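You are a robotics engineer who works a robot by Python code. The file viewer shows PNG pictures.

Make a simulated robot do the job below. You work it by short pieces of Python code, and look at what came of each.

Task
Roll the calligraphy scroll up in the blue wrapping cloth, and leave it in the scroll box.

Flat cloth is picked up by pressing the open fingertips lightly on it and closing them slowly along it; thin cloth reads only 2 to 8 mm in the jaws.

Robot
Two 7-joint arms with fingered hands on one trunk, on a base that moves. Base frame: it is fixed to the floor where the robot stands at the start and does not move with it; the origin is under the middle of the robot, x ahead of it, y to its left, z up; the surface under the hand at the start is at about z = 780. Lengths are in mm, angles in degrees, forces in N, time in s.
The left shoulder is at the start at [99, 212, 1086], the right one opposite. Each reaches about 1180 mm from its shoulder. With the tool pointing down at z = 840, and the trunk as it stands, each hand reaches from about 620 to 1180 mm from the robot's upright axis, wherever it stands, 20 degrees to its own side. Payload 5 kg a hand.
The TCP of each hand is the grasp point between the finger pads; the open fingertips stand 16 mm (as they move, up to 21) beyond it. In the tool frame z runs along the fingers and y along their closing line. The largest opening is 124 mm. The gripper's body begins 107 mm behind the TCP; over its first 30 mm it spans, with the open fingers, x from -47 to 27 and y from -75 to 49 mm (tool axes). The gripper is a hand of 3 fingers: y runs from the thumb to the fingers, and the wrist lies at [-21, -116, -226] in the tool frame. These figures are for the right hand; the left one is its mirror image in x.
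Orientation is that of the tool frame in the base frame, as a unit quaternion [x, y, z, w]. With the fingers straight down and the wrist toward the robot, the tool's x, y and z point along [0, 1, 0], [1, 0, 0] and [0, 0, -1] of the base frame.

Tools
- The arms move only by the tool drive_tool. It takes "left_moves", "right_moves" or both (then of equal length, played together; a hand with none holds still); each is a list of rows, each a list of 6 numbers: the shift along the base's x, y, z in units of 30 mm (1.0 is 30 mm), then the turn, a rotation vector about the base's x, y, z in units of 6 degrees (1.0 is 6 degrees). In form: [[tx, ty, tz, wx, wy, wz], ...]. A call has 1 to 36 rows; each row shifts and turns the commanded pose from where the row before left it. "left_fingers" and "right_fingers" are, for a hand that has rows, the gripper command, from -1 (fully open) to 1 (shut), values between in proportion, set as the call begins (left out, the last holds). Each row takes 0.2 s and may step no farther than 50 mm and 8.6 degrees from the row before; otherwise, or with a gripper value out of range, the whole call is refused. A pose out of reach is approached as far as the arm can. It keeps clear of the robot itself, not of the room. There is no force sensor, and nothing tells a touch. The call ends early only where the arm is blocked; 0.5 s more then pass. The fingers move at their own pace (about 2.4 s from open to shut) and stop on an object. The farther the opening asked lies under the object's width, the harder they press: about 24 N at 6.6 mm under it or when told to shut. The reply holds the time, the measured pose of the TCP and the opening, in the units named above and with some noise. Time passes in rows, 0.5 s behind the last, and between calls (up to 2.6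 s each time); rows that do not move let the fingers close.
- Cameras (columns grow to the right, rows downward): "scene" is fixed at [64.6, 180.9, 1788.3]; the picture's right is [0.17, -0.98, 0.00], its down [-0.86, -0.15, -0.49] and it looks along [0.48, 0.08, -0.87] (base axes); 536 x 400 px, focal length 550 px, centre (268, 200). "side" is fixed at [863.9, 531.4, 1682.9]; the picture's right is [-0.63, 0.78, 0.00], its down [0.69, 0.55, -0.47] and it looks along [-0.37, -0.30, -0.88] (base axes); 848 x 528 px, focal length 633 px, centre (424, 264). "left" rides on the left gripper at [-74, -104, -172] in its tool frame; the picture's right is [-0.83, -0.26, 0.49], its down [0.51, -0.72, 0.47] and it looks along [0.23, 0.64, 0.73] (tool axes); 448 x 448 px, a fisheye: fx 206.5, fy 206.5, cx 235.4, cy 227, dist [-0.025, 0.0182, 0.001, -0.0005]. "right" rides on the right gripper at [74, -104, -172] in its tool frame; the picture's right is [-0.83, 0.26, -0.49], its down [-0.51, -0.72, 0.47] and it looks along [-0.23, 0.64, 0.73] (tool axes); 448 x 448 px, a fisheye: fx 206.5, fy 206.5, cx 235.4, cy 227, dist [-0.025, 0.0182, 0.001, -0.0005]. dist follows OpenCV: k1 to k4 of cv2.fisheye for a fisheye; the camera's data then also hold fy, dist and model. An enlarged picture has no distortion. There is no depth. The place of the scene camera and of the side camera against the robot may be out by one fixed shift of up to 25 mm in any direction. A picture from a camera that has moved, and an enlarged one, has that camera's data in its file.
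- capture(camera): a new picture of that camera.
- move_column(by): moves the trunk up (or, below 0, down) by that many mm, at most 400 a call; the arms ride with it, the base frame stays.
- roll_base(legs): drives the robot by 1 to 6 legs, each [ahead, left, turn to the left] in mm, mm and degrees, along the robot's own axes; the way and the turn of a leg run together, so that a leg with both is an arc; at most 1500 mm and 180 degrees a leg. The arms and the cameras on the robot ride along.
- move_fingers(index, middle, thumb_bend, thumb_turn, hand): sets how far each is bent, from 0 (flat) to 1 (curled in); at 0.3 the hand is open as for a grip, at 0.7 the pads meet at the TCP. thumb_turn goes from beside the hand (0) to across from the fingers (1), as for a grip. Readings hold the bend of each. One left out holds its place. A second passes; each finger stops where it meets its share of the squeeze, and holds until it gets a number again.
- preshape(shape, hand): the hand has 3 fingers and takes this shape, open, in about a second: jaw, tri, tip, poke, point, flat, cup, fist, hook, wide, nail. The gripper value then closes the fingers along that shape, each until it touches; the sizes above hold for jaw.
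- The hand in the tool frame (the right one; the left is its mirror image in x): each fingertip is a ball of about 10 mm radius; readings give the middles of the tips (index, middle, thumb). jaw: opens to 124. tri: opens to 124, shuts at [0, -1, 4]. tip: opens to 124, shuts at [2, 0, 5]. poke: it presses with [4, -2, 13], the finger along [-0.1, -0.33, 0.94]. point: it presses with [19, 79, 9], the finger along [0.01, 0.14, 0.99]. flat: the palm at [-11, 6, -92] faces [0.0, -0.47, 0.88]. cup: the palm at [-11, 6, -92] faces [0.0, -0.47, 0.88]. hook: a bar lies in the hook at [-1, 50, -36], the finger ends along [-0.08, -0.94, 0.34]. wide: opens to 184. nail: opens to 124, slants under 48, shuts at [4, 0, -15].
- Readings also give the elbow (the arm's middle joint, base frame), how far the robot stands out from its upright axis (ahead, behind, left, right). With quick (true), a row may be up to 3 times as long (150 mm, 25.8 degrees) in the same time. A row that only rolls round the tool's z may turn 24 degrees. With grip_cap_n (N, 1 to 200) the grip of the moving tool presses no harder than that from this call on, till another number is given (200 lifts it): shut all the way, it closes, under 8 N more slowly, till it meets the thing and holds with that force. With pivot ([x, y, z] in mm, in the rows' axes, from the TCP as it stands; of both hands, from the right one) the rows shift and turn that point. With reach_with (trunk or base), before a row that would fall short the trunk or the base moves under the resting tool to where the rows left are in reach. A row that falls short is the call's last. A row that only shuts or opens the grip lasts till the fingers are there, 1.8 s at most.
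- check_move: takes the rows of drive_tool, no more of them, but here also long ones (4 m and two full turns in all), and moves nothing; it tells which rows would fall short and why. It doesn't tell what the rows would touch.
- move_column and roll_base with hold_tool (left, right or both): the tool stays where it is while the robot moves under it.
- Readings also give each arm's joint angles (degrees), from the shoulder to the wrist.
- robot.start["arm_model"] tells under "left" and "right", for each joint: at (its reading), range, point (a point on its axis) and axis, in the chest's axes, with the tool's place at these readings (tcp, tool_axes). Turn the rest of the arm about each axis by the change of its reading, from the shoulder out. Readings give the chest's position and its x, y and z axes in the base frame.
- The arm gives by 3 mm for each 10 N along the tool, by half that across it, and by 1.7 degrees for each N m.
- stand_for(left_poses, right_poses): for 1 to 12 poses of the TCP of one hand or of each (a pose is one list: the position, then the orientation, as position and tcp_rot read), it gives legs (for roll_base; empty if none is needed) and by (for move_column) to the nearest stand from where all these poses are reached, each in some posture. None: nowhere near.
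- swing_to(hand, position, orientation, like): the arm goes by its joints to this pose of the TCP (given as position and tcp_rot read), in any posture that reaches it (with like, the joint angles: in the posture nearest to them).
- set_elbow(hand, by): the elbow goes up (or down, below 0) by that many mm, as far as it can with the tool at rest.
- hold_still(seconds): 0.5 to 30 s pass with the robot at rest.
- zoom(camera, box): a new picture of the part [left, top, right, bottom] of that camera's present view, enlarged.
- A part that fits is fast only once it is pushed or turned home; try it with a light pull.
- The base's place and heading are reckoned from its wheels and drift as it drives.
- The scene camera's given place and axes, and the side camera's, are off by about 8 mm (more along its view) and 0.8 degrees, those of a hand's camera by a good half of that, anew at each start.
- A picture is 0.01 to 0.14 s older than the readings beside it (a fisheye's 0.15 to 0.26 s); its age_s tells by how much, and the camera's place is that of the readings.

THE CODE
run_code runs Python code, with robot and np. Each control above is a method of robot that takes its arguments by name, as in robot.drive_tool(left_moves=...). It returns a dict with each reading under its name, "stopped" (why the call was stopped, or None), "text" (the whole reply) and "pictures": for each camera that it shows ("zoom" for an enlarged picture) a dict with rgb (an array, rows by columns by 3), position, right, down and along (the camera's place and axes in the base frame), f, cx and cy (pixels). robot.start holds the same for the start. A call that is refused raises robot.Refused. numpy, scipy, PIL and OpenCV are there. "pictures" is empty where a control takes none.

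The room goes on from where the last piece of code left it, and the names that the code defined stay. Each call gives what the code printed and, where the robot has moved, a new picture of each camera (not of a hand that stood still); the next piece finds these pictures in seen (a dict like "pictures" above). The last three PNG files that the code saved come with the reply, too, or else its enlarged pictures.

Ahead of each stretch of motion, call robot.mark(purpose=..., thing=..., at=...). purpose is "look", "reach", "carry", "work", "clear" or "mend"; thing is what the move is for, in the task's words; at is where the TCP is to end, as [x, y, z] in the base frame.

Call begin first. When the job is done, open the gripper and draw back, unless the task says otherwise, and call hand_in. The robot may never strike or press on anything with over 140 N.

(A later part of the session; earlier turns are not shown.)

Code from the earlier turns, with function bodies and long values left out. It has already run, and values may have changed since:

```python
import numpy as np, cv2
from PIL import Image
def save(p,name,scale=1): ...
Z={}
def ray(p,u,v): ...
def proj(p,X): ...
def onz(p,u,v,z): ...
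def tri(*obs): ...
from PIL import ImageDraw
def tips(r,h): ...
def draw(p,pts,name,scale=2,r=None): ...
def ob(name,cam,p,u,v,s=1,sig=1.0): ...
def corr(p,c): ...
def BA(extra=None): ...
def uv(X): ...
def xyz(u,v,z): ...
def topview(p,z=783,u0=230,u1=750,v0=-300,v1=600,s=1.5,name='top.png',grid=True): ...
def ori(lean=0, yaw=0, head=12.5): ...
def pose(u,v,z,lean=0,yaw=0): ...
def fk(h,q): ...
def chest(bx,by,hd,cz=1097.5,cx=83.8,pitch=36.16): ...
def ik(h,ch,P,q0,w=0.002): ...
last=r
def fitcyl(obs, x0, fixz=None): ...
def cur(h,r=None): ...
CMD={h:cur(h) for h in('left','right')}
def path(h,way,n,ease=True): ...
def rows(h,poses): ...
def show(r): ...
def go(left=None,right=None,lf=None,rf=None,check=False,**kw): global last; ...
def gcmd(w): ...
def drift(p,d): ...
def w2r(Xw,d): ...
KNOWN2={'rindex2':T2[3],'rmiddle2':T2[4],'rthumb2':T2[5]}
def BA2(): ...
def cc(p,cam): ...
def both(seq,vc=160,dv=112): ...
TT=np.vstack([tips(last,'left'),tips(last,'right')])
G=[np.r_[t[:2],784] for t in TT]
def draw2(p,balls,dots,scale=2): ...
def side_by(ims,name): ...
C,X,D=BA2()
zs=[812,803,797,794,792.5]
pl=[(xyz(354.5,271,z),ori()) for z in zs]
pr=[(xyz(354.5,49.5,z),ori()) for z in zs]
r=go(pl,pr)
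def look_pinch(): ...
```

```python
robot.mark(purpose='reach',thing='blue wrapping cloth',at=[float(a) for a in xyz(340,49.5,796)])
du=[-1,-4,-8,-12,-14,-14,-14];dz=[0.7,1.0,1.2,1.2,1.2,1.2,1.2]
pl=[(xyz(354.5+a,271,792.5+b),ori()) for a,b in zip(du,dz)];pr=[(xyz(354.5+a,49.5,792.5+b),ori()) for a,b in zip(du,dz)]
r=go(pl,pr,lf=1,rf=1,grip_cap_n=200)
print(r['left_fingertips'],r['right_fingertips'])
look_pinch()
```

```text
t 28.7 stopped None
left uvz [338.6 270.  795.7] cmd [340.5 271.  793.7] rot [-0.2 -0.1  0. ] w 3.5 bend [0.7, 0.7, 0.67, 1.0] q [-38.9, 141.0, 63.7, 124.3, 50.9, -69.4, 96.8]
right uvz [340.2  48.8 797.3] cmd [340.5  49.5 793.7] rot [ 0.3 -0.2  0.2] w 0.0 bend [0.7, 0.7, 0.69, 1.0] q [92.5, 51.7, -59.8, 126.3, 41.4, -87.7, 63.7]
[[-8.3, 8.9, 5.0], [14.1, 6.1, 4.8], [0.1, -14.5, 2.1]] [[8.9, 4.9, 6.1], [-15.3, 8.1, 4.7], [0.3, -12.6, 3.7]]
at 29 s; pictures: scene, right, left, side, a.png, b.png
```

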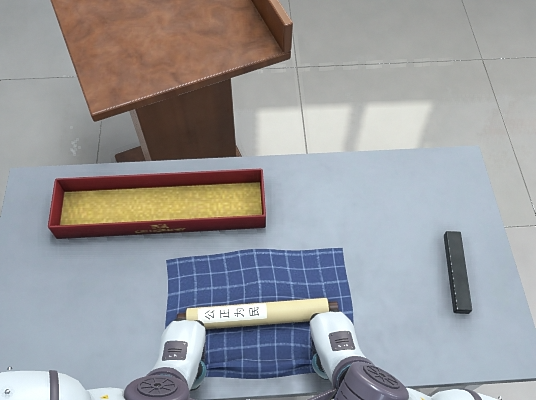

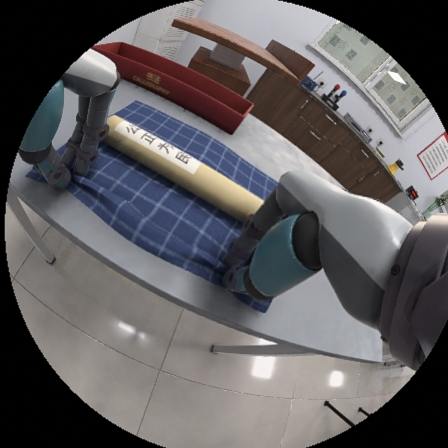

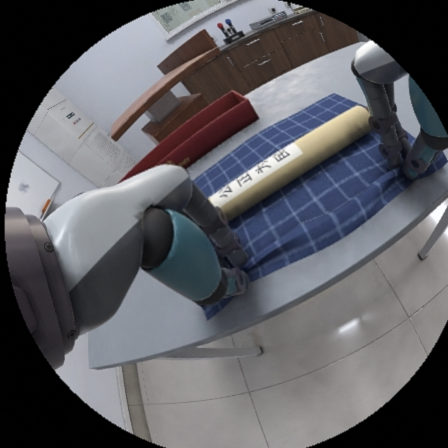

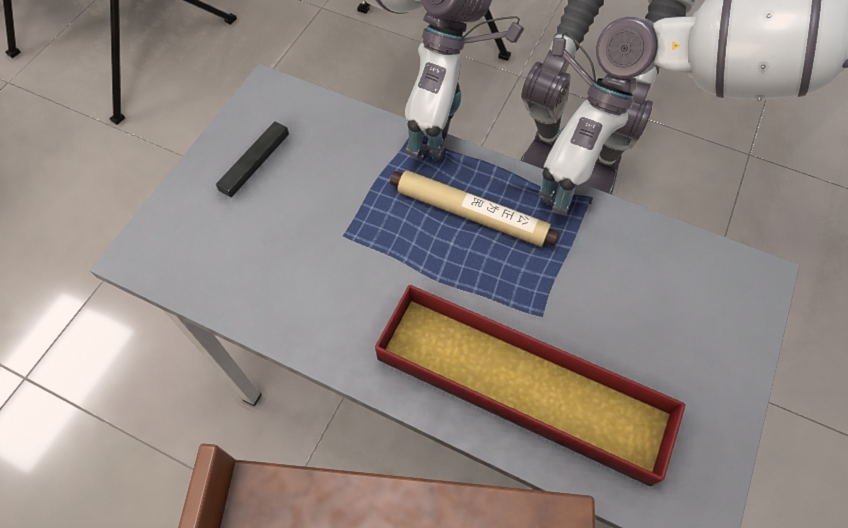

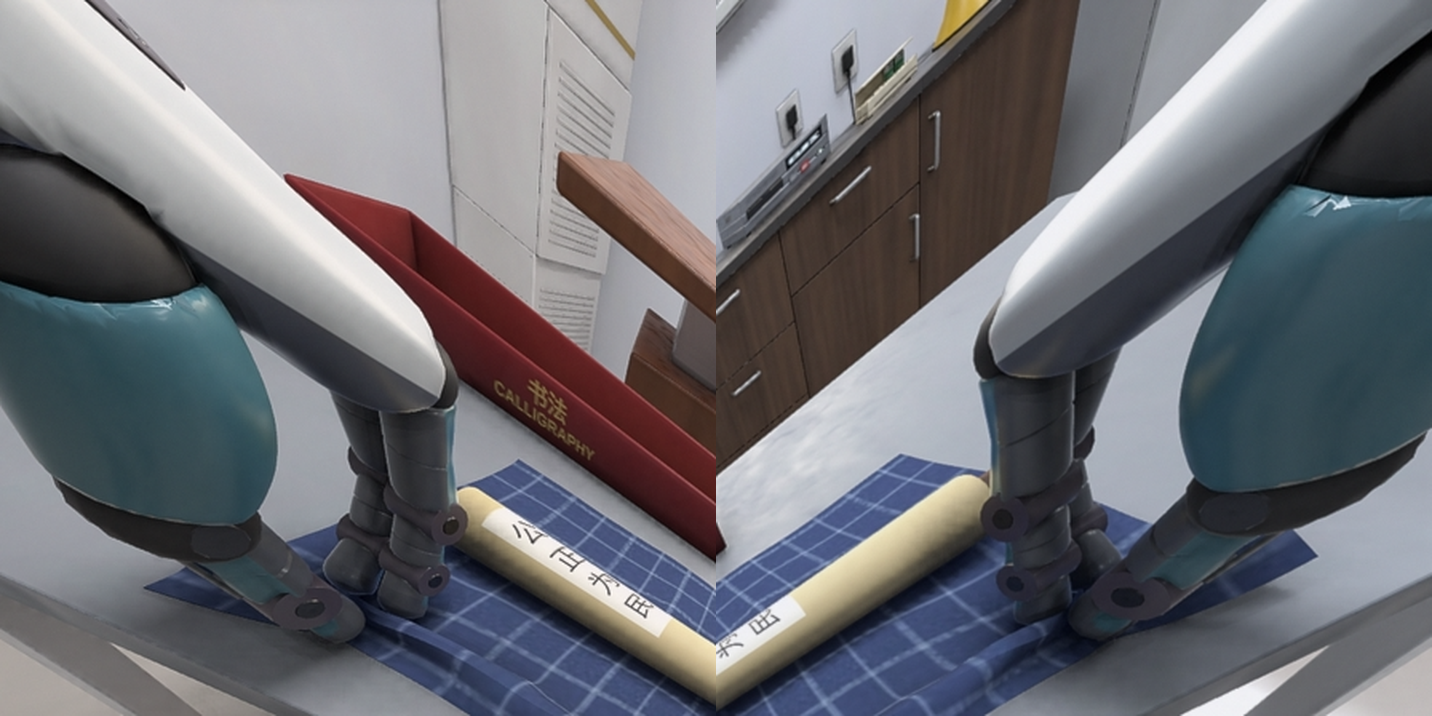

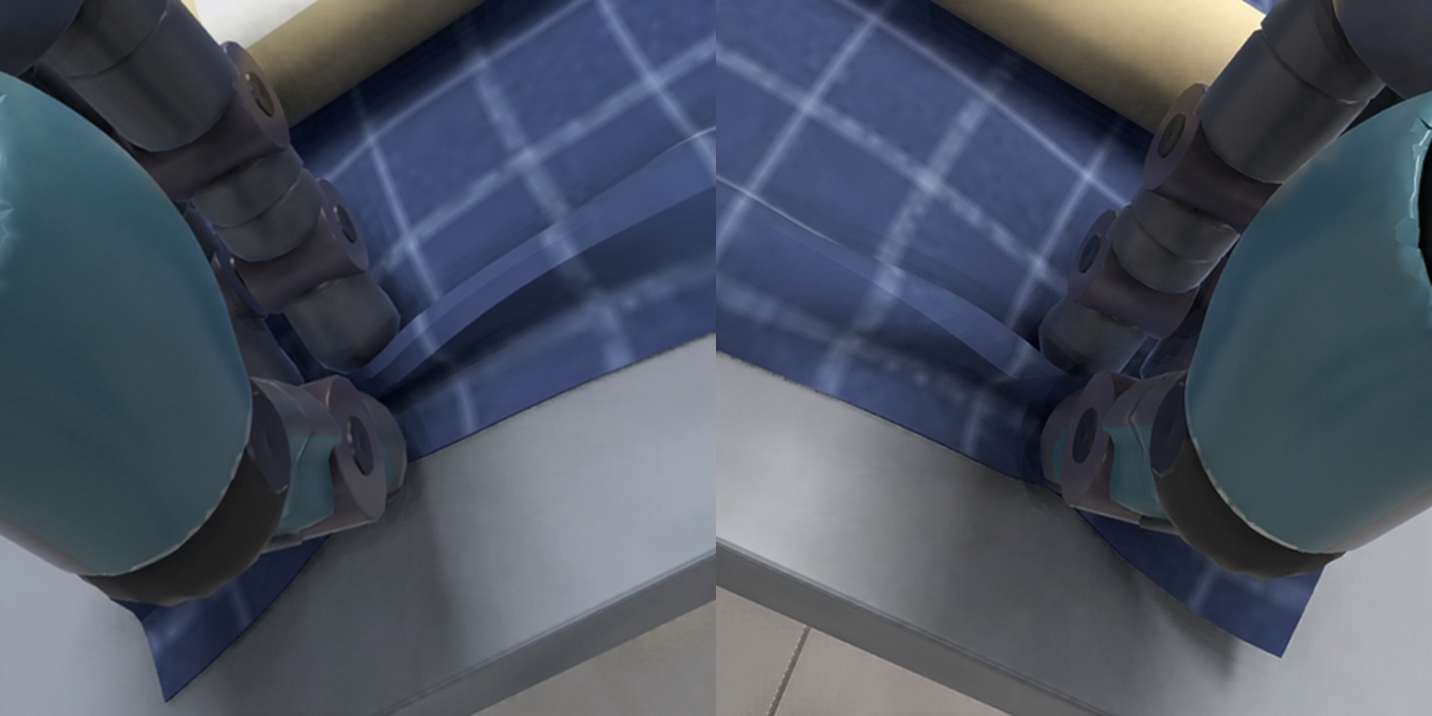

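```python
robot.mark(purpose='work',thing='blue wrapping cloth',at=[float(a) for a in xyz(300,49.5,808)])
pl=path('left',[(xyz(338,271,802),ori()),(xyz(305,271,808),ori())],7)
pr=path('right',[(xyz(338,49.5,802),ori()),(xyz(301,49.5,808),ori())],7)
r=go(pl,pr)
print(r['left_fingertips'],r['right_fingertips'])
look_pinch()
def look_top(name='c.png',z=801,u0=260,u1=630):
    a=robot.zoom(camera='side',box=[310,110,630,340])['pictures']['zoom'];b=robot.zoom(camera='scene',box=[130,200,400,400])['pictures']['zoom']
    side_by([topview(cc(a,'side'),z=z,u0=u0,u1=u1,v0=-40,v1=360,s=2,name=None),topview(cc(b,'scene'),z=z,u0=u0,u1=u1,v0=-40,v1=360,s=2,name=None)],name)
    return a,b
_=look_top()
```

```text
t 30.8 stopped None
left uvz [301.5 271.8 808. ] cmd [305. 271. 808.] rot [0.  0.  0.1] w 0.0 bend [0.7, 0.72, 0.7, 1.0] q [-37.9, 139.7, 64.3, 129.6, 50.9, -72.6, 99.3]
right uvz [300.6  50.1 809.2] cmd [301.   49.5 808. ] rot [ 0.3 -0.2  0.3] w 0.0 bend [0.68, 0.72, 0.7, 1.0] q [91.7, 53.4, -58.7, 132.1, 41.9, -90.8, 66.3]
[[-12.4, 2.3, 5.1], [15.4, 0.0, 3.8], [0.0, -9.5, 4.3]] [[8.1, 6.5, 6.0], [-15.4, 3.0, 3.4], [-1.1, -10.2, 4.0]]
at 32 s; pictures: scene, right, left, side, a.png, b.png, c.png
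```

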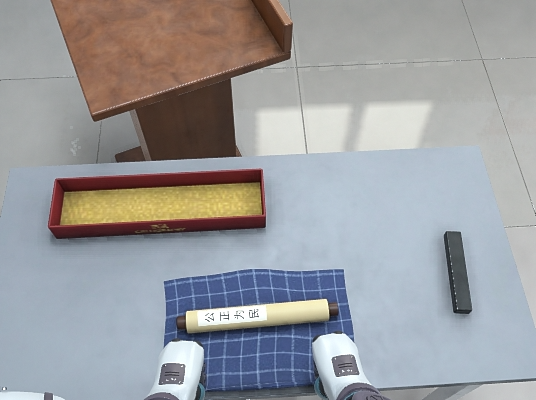

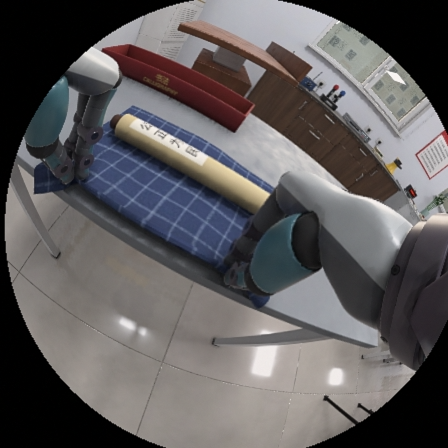

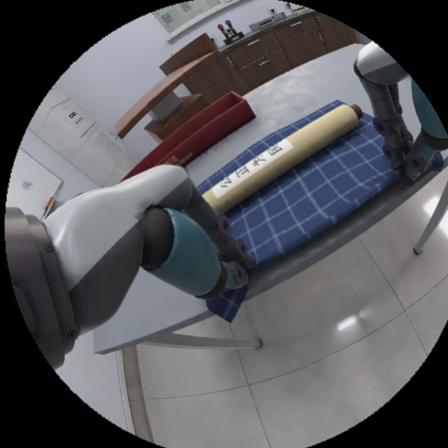

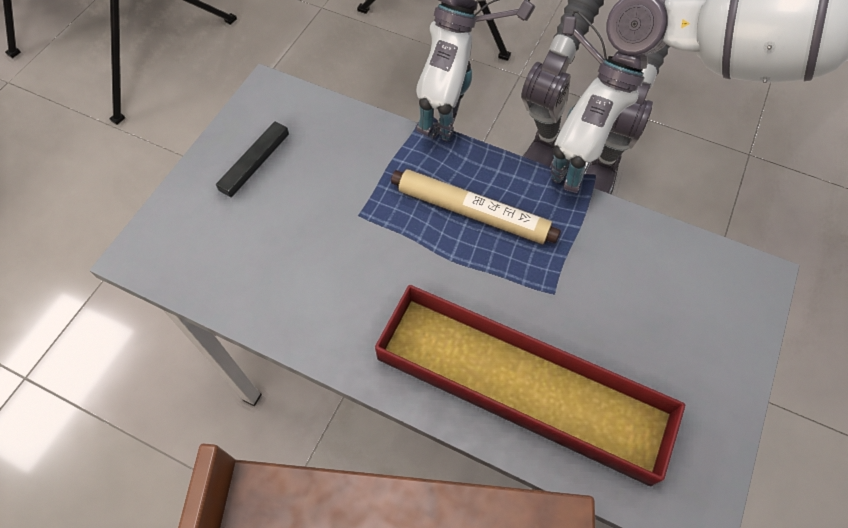

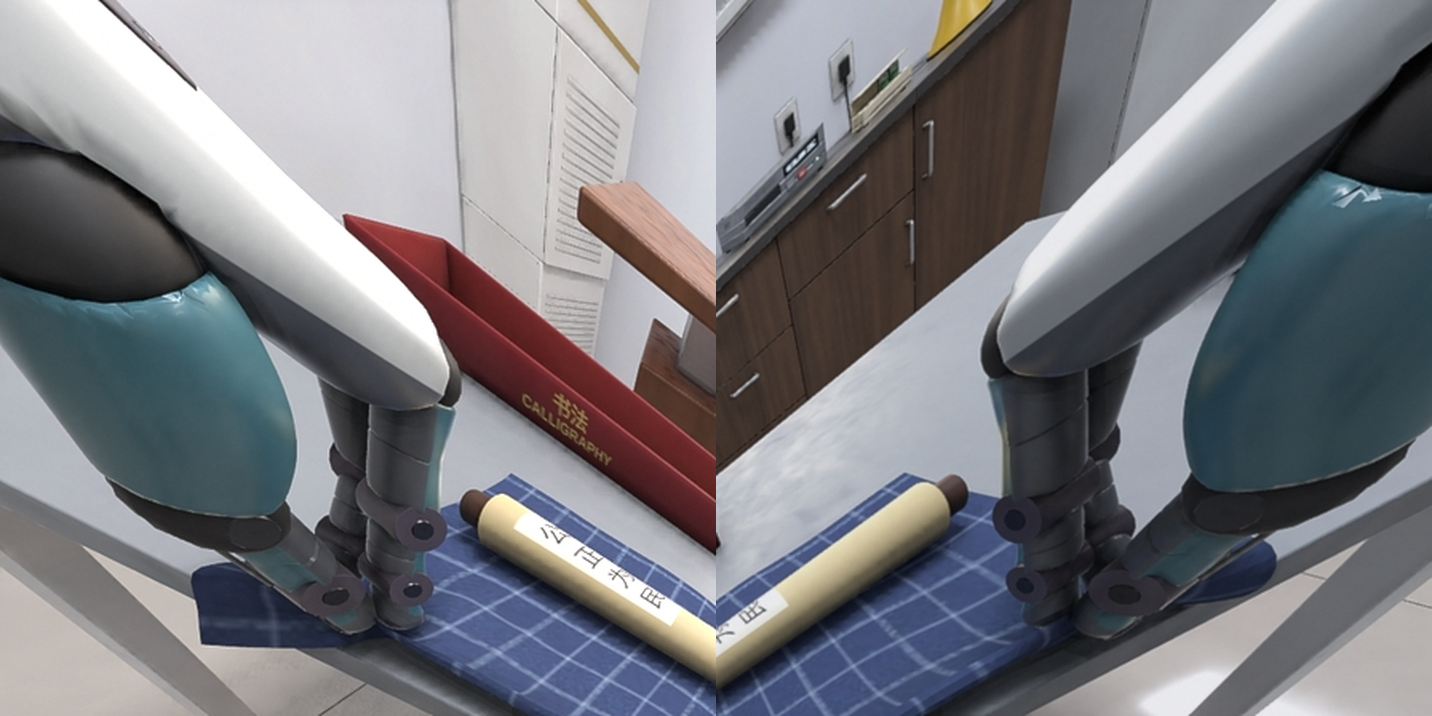

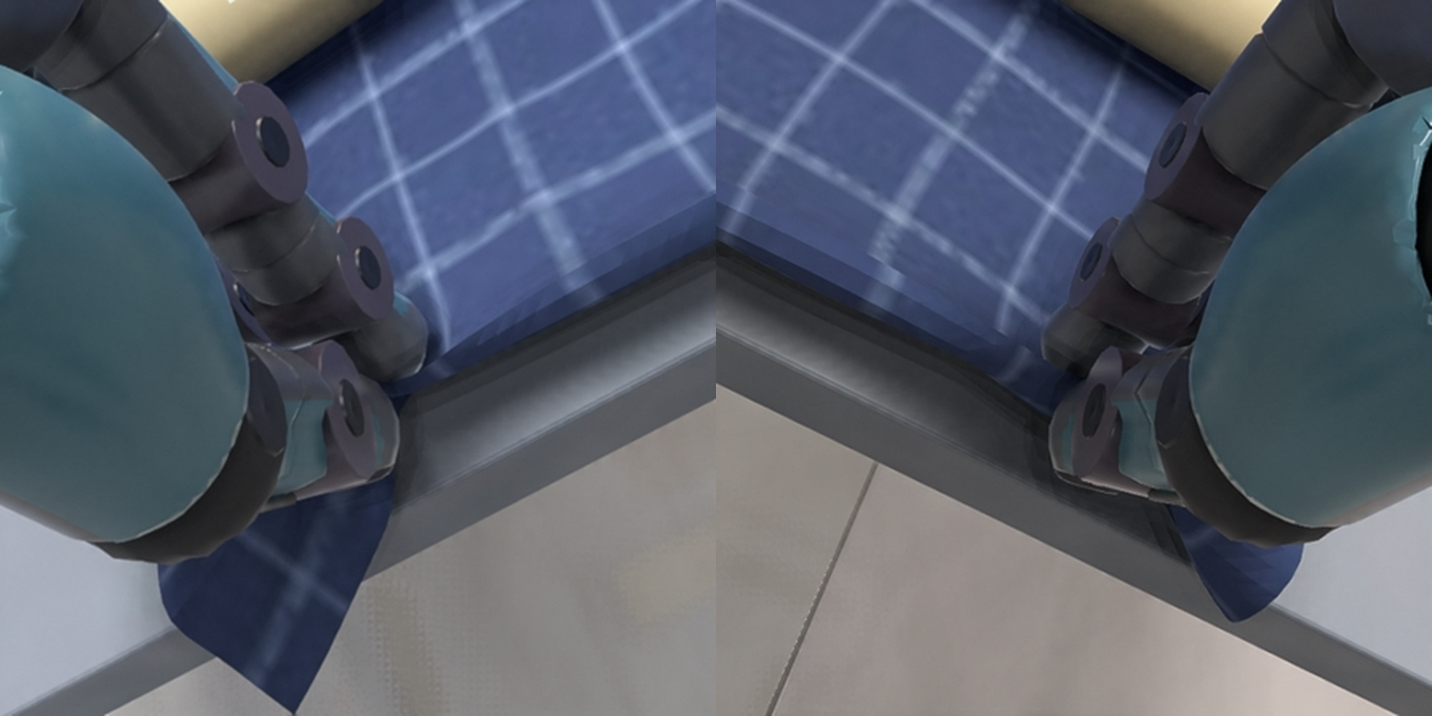

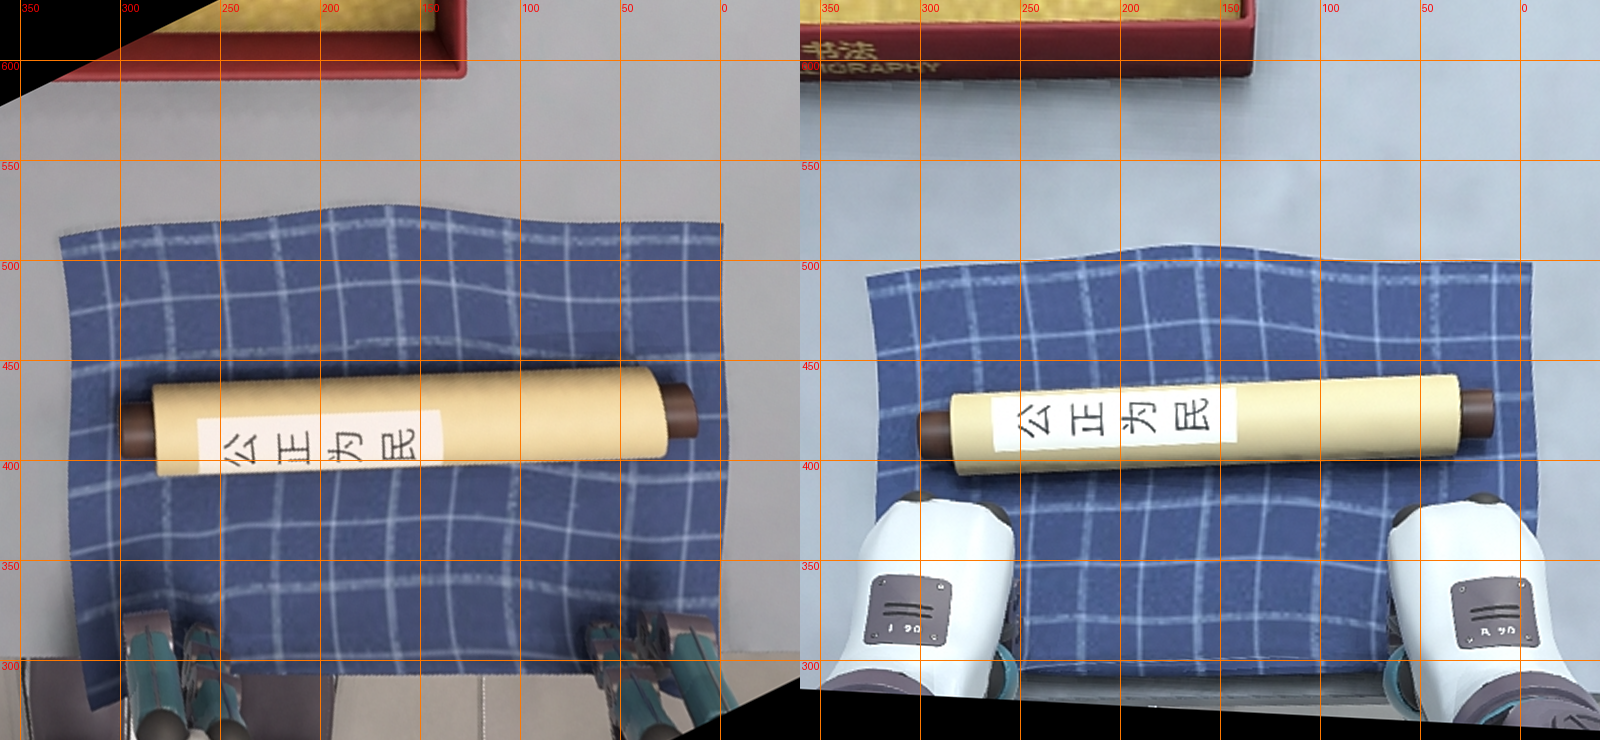

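```python
CMD['left']=cur('left');CMD['right']=cur('right')
def arc(us,v,k):
    return [(xyz(us-88*k,v,848),ori(-2)),(xyz(us-30,v,874),ori(-6)),(xyz(us+18,v,860),ori(-10)),(xyz(us+42,v,830),ori(-14))]
pl=path('left',arc(414.5,271,1),16);pr=path('right',arc(423,49.5,1.04),16)
go(pl,pr,check=True)
robot.mark(purpose='work',thing='blue wrapping cloth',at=[float(a) for a in pr[-1][0]])
r=go(pl,pr)
print(r['left_fingertips'],r['right_fingertips'])
look_pinch();_=look_top()
```

```text
left_moves max step 16.61340643593551 1.2094163400428342
right_moves max step 16.875342472250544 1.2412328472797995
every row is in reach
left fingertips at the last pose, as now bent (base frame): [[393.0, 351.0, 824.0], [384.0, 378.0, 826.0], [378.0, 360.0, 828.0]]
right fingertips at the last pose, as now bent (base frame): [[446.0, 156.0, 822.0], [447.0, 133.0, 825.0], [433.0, 144.0, 828.0]]
t 35.6 stopped None
left uvz [458.2 269.3 829.3] cmd [456.5 271.  830. ] rot [-0.1 14.1 -0.1] w 0.0 bend [0.7, 0.72, 0.7, 1.0] q [-42.0, 146.8, 72.1, 97.1, 77.2, -67.7, 67.8]
right uvz [465.2  48.8 828.5] cmd [465.   49.5 830. ] rot [-0.1 14.4  0.1] w 0.0 bend [0.68, 0.72, 0.7, 1.0] q [103.1, 39.2, -59.2, 97.7, 56.4, -92.5, 47.9]
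[[-11.3, 1.5, 4.5], [15.9, 1.3, 4.0], [0.3, -9.0, 3.4]] [[8.1, 6.5, 6.0], [-15.4, 3.0, 3.4], [-1.1, -10.2, 4.0]]
at 38 s; pictures: scene, right, left, side, a.png, b.png, c.png
```

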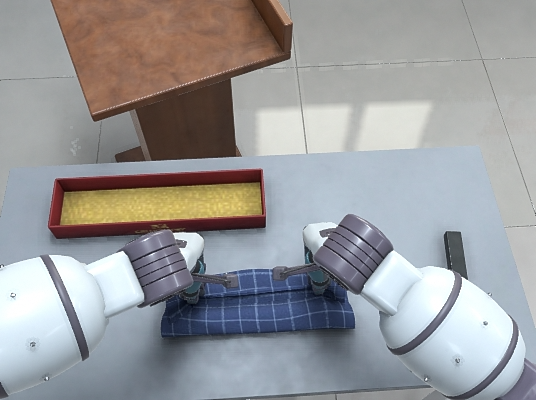

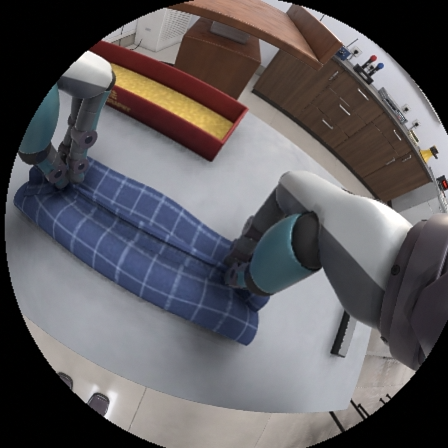

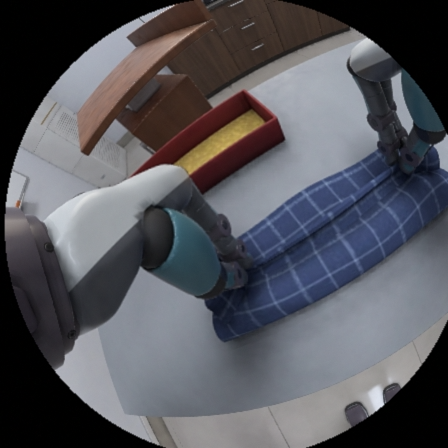

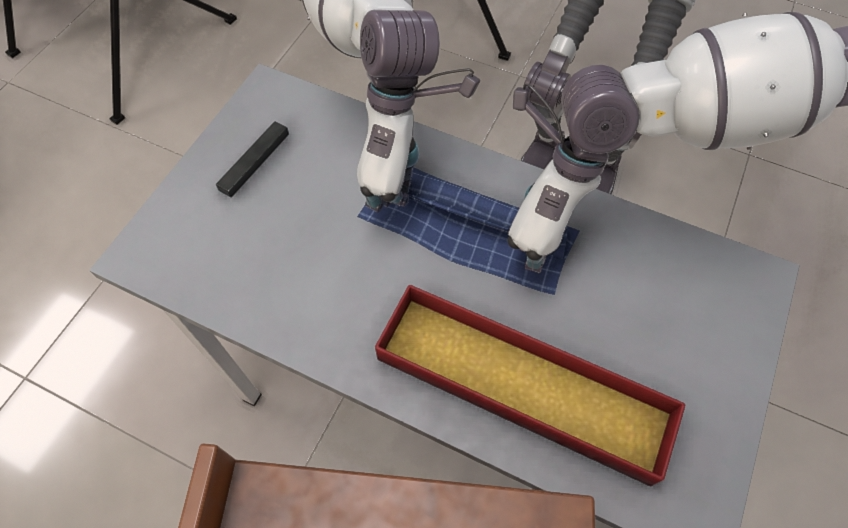

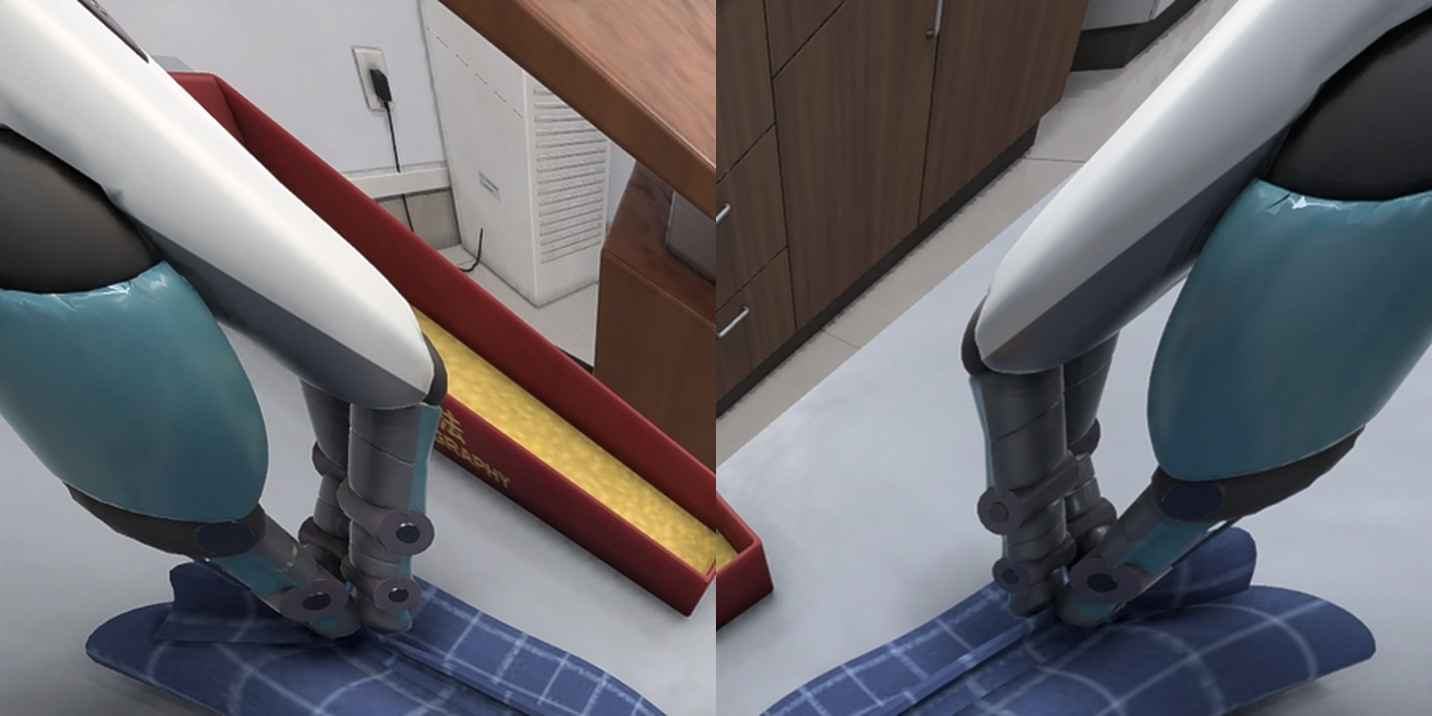

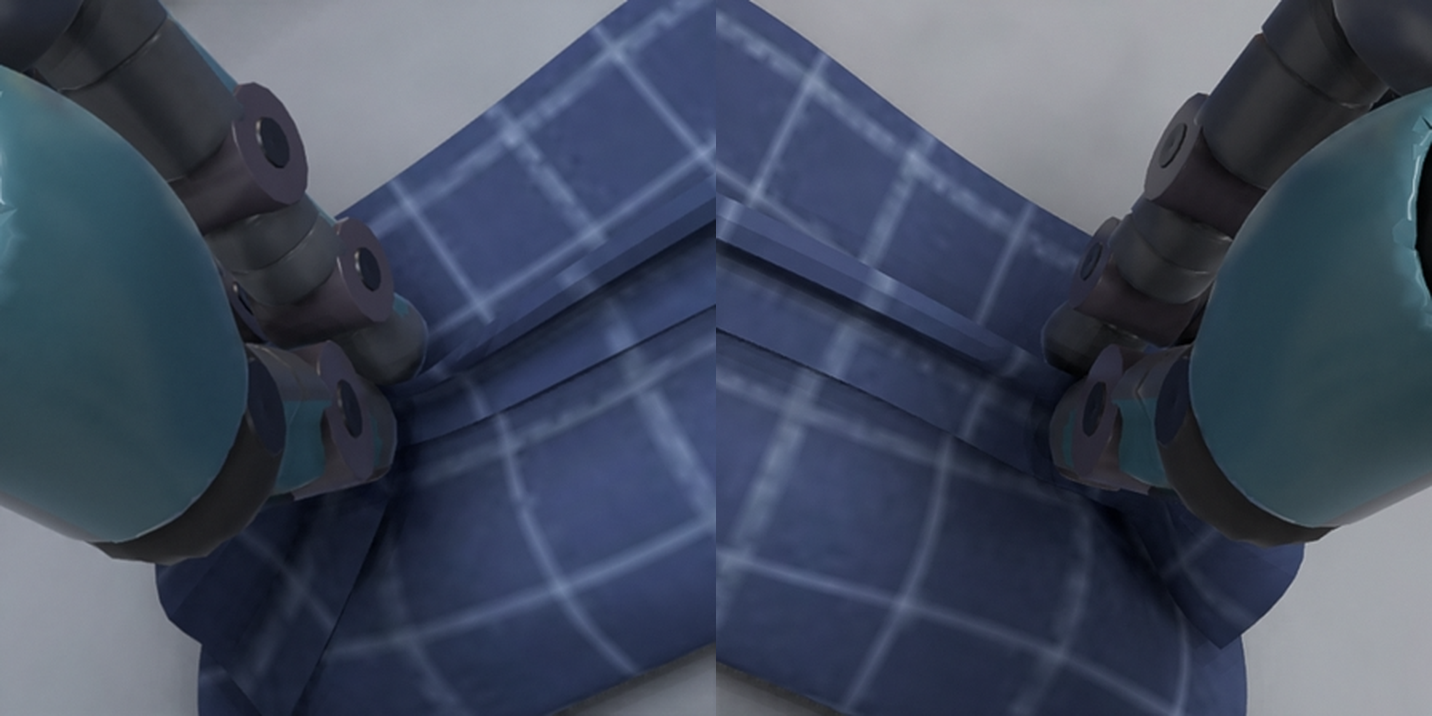

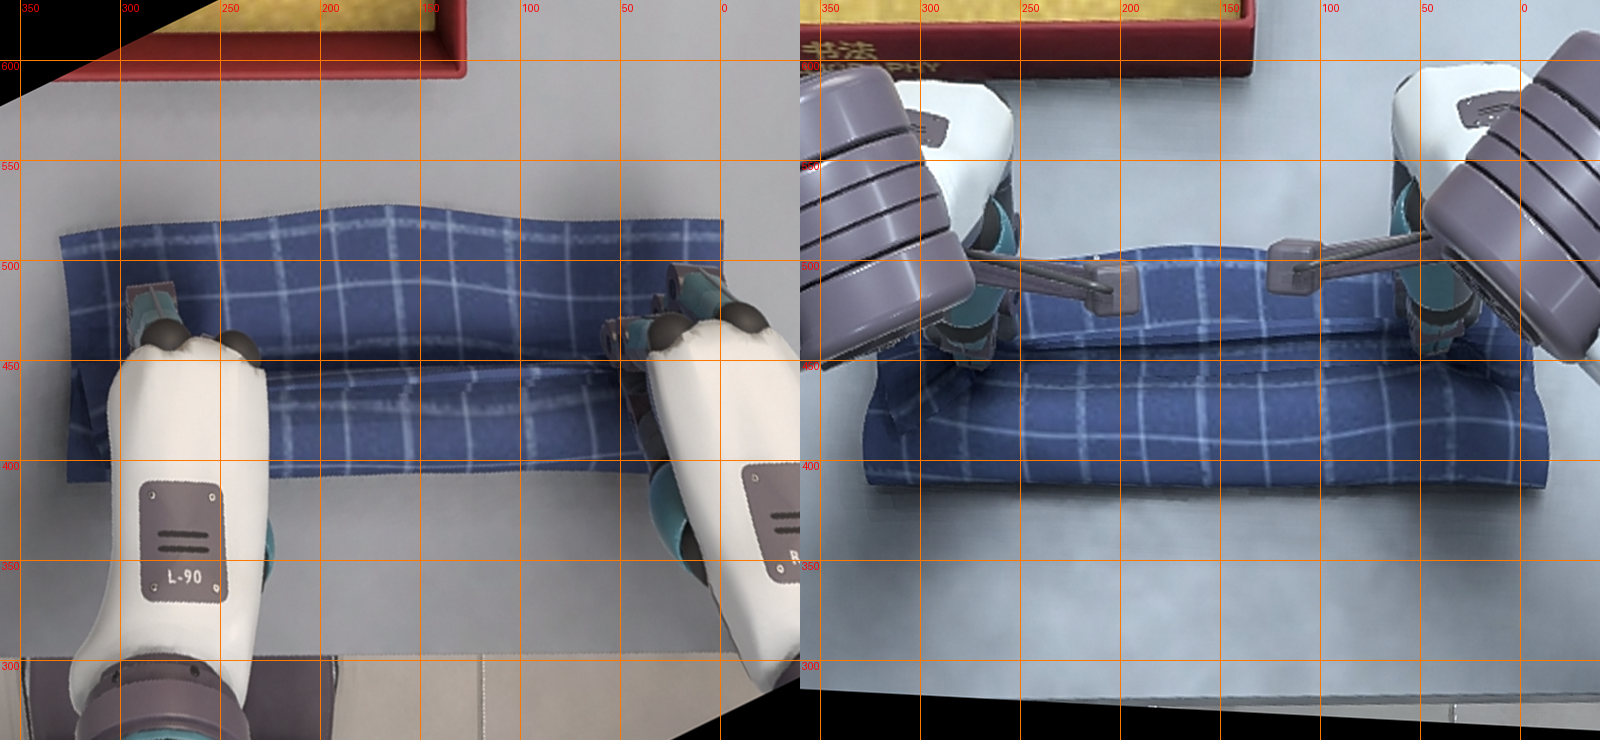

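```python
CMD['left']=cur('left');CMD['right']=cur('right')
robot.mark(purpose='work',thing='blue wrapping cloth',at=[float(a) for a in xyz(470,49.5,820)])
pl=path('left',[(xyz(463,270,820),ori(-14))],3);pr=path('right',[(xyz(470,49.5,820),ori(-14))],3)
r=go(pl,pr)
robot.mark(purpose='clear',thing='blue wrapping cloth',at=[float(a) for a in xyz(485,49.5,885)])
def rel(u,v): return [(xyz(u+4,v,820),ori(-14)),(xyz(u+12,v,820),ori(-14)),(xyz(u+20,v,822),ori(-14)),(xyz(u+26,v,830),ori(-13)),(xyz(u+28,v,848),ori(-10)),(xyz(u+24,v,870),ori(-5)),(xyz(u+15,v,888),ori(0))]
r=go(rel(463,270),rel(470,49.5),lf=gcmd(40),rf=gcmd(40))
def look_roll(z=801):
    a,b=look_top(z=z)
    c=robot.zoom(camera='right',box=[30,150,300,420])['pictures']['zoom'];d=robot.zoom(camera='left',box=[170,150,440,420])['pictures']['zoom']
    side_by([draw2(d,[],[],1.7),draw2(c,[],[],1.7)],'b.png')
    e=robot.zoom(camera='side',box=[340,140,610,310])['pictures']['zoom'];save(e,'a.png',1.5)
    return a,b,c,d,e
_=look_roll()
```

```text
t 38.8 stopped None
left uvz [463.  271.9 821.1] cmd [463. 270. 820.] rot [-0.1 13.9 -0.1] w 0.0 bend [0.7, 0.72, 0.7, 1.0] q [-43.9, 146.7, 73.8, 96.2, 75.8, -68.4, 67.3]
right uvz [469.   48.8 820.8] cmd [470.   49.5 820. ] rot [-0.2 13.8  0. ] w 0.0 bend [0.68, 0.72, 0.7, 1.0] q [102.8, 39.0, -59.4, 97.2, 55.6, -91.7, 47.7]
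t 41.1 stopped None
left uvz [478.7 269.8 887.6] cmd [478. 270. 888.] rot [ 0.1 -0.1  0. ] w 39.1 bend [0.57, 0.57, 0.58, 1.0] q [-46.9, 142.9, 84.4, 103.6, 60.0, -73.7, 72.2]
right uvz [482.6  48.2 890.8] cmd [485.   49.5 888. ] rot [-0.4 -0.   0.1] w 37.6 bend [0.57, 0.57, 0.59, 1.0] q [104.6, 41.6, -57.3, 104.6, 48.0, -88.6, 50.7]
at 41 s; pictures: scene, right, left, side, c.png, b.png, a.png
```

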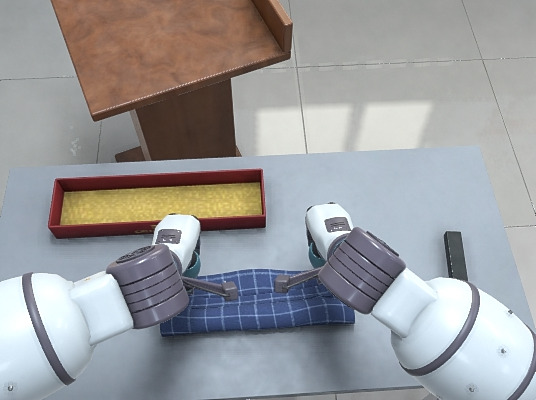

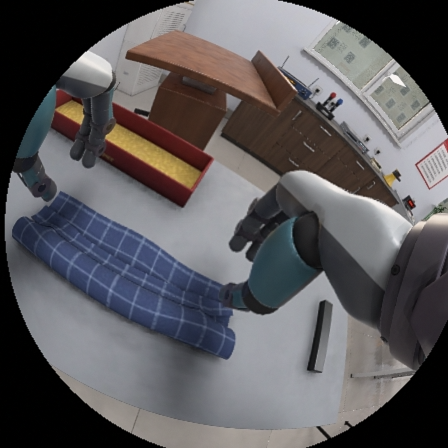

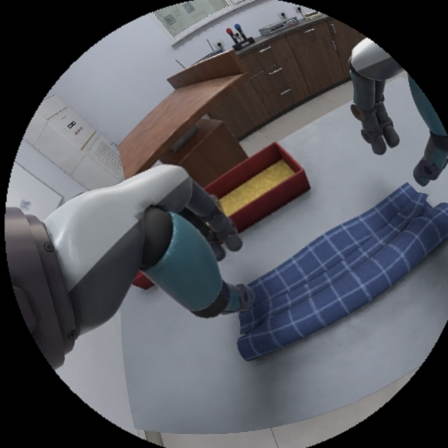

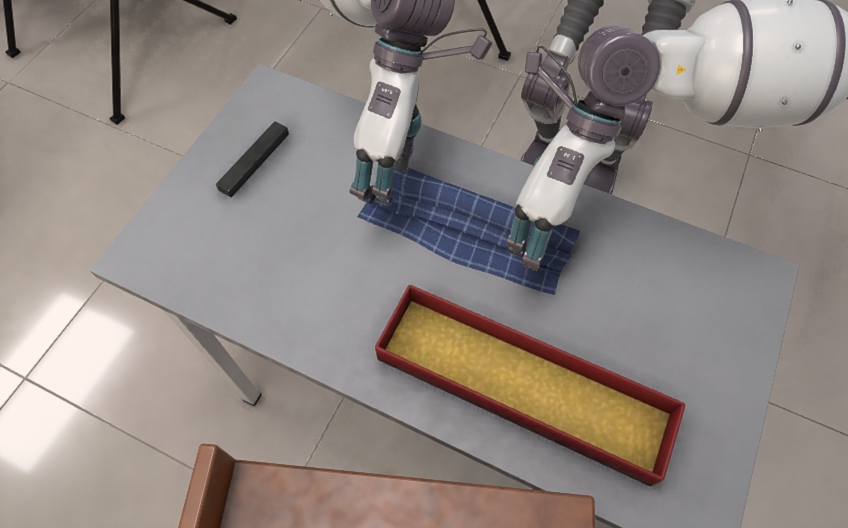

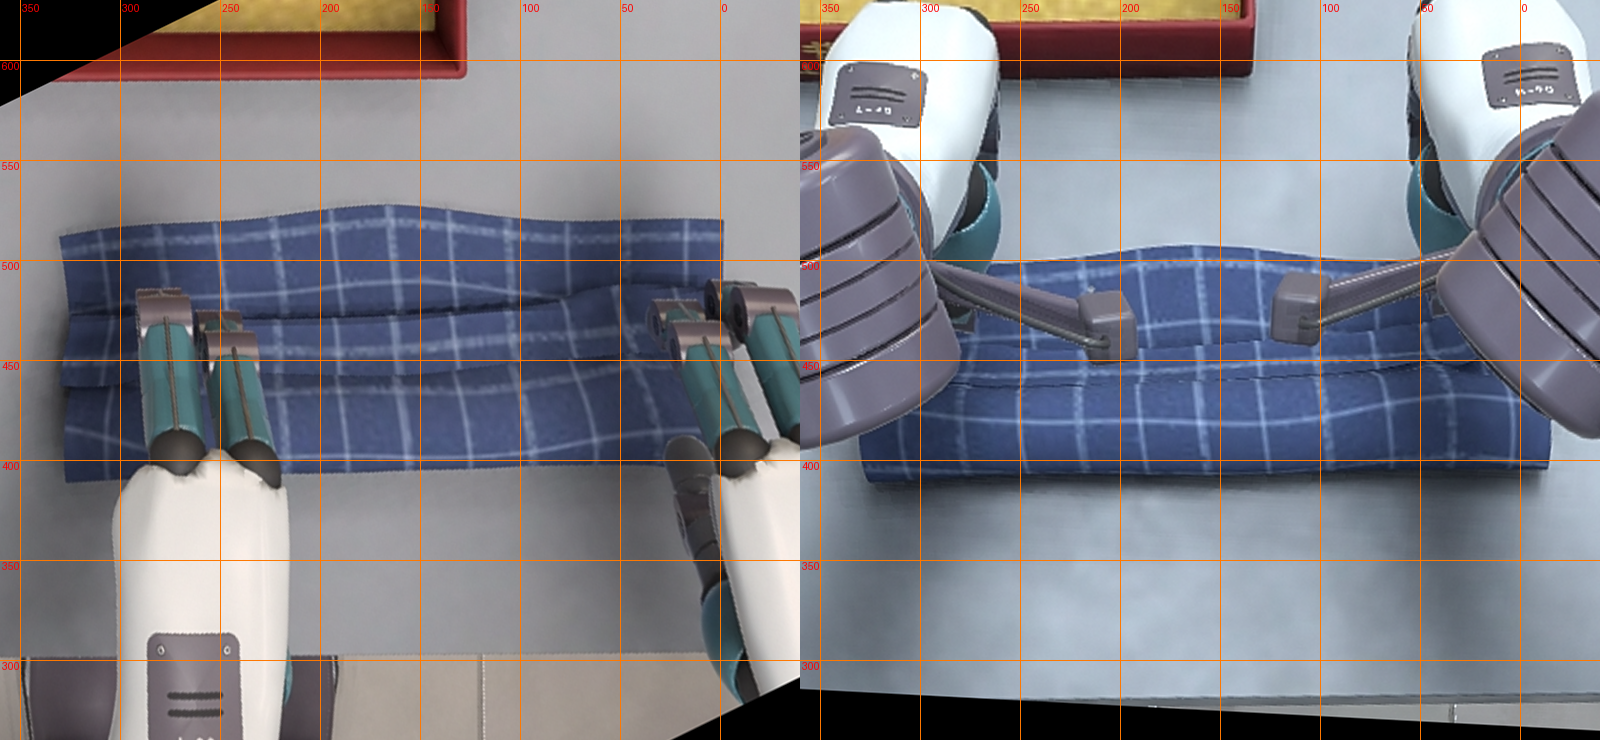

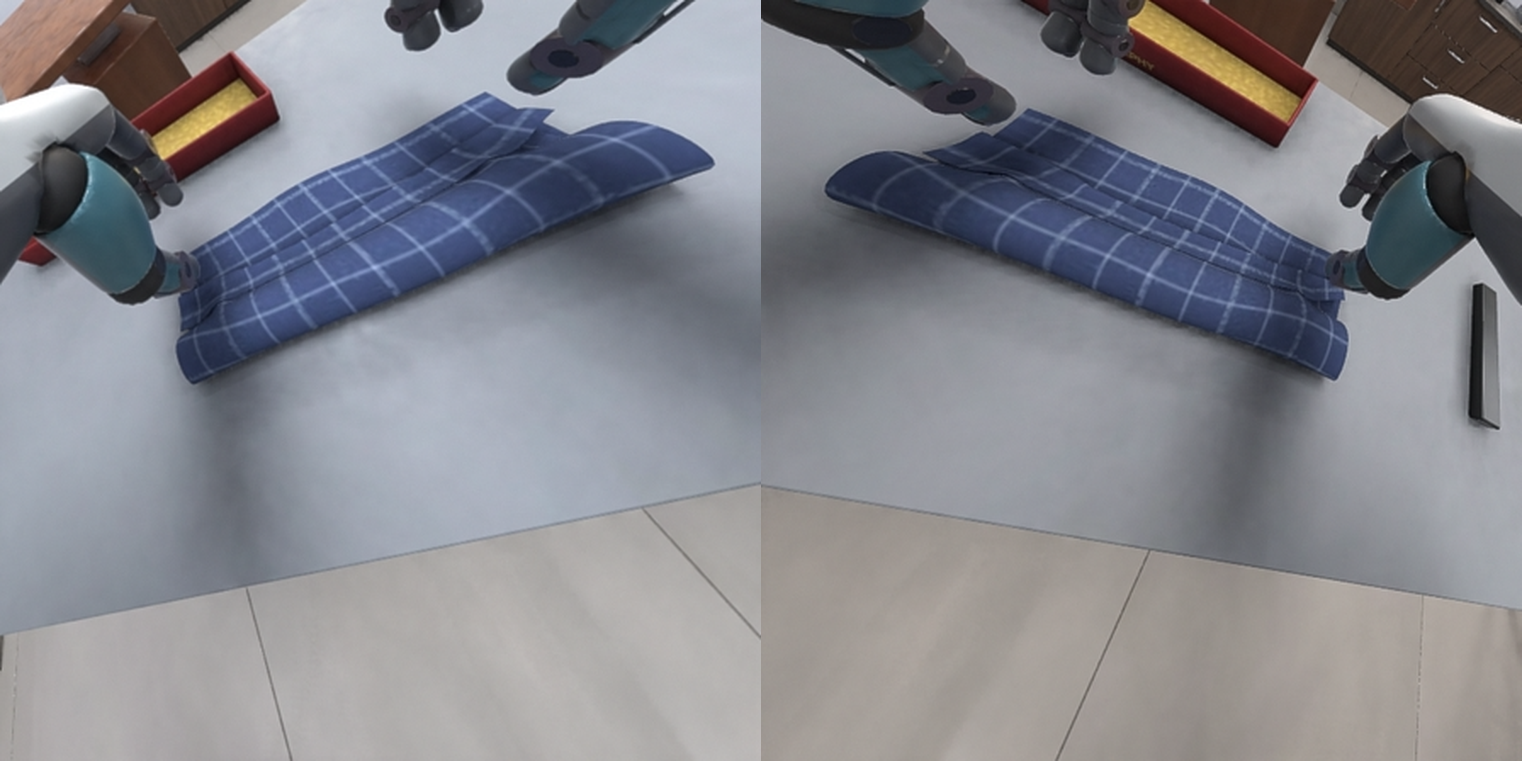

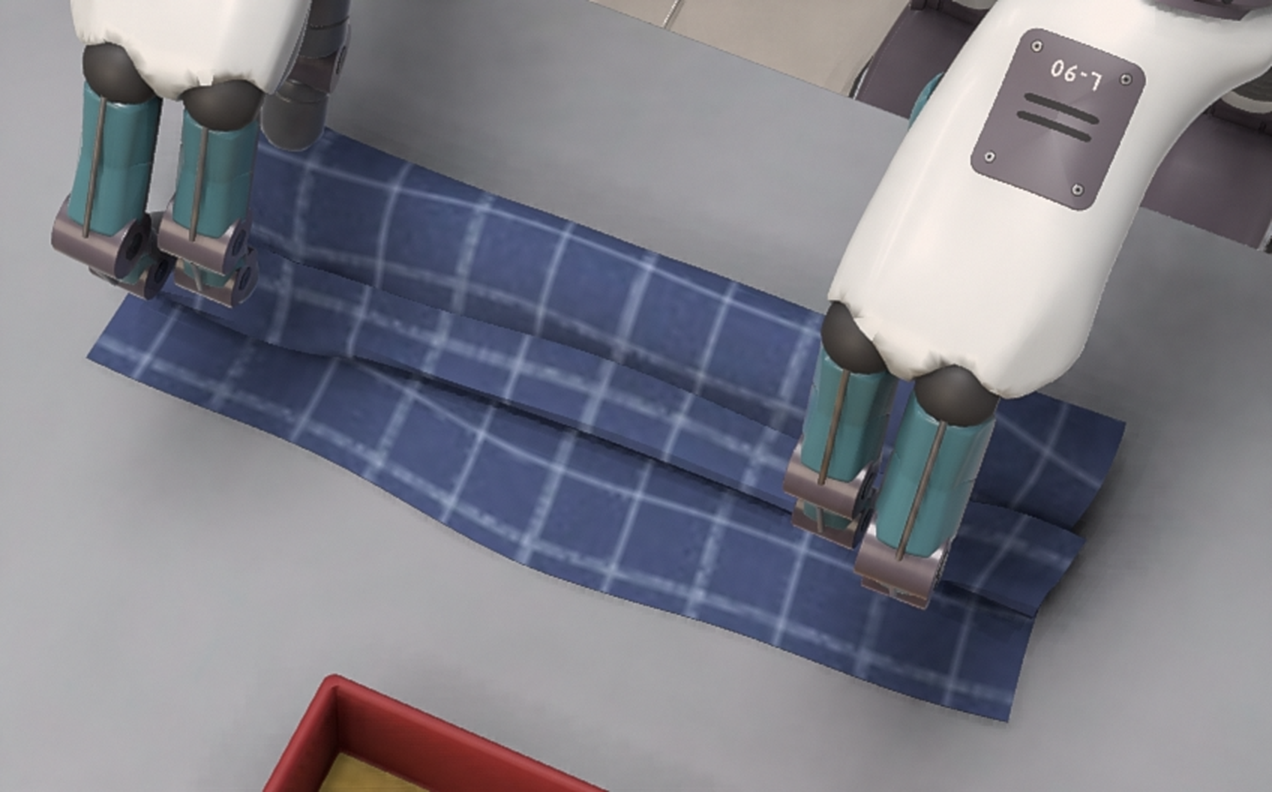

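```python
robot.mark(purpose='reach',thing='calligraphy scroll in the cloth',at=[float(a) for a in xyz(350,55,850)])
r=robot.preshape(shape='flat',hand='right');r=robot.preshape(shape='flat',hand='left');last=r;show(r)
print(r['left_fingertips'],r['right_fingertips'])
Z['f_side']=robot.zoom(camera='side',box=[290,60,640,330])['pictures']['zoom']
Z['f_r']=robot.capture(camera='right')['pictures']['right']
Z['f_l']=robot.capture(camera='left')['pictures']['left']
save(Z['f_side'],'a.png',1.5);side_by([draw2(Z['f_l'],[],[],1.8),draw2(Z['f_r'],[],[],1.8)],'b.png')
```

```text
t 42.9 stopped None
left uvz [478.8 269.9 887.9] cmd [478. 270. 888.] rot [-0.1 -0.1  0. ] w 118.8 bend [0.02, 0.02, 0.33, 0.13] q [-46.9, 142.9, 84.4, 103.6, 60.1, -73.8, 72.3]
right uvz [482.6  48.2 891. ] cmd [485.   49.5 888. ] rot [-0.4 -0.   0.1] w 0.0 bend [0.0, 0.0, 0.32, 0.0] q [104.6, 41.6, -57.3, 104.7, 48.0, -88.6, 50.7]
[[-16.6, 117.2, -28.1], [15.1, 127.7, -20.3], [-58.2, 64.7, -56.8]] [[15.9, 119.0, -30.0], [-14.9, 131.3, -25.0], [50.5, 69.5, -57.9]]
at 43 s; pictures: scene, right, left, side, a.png, b.png
```

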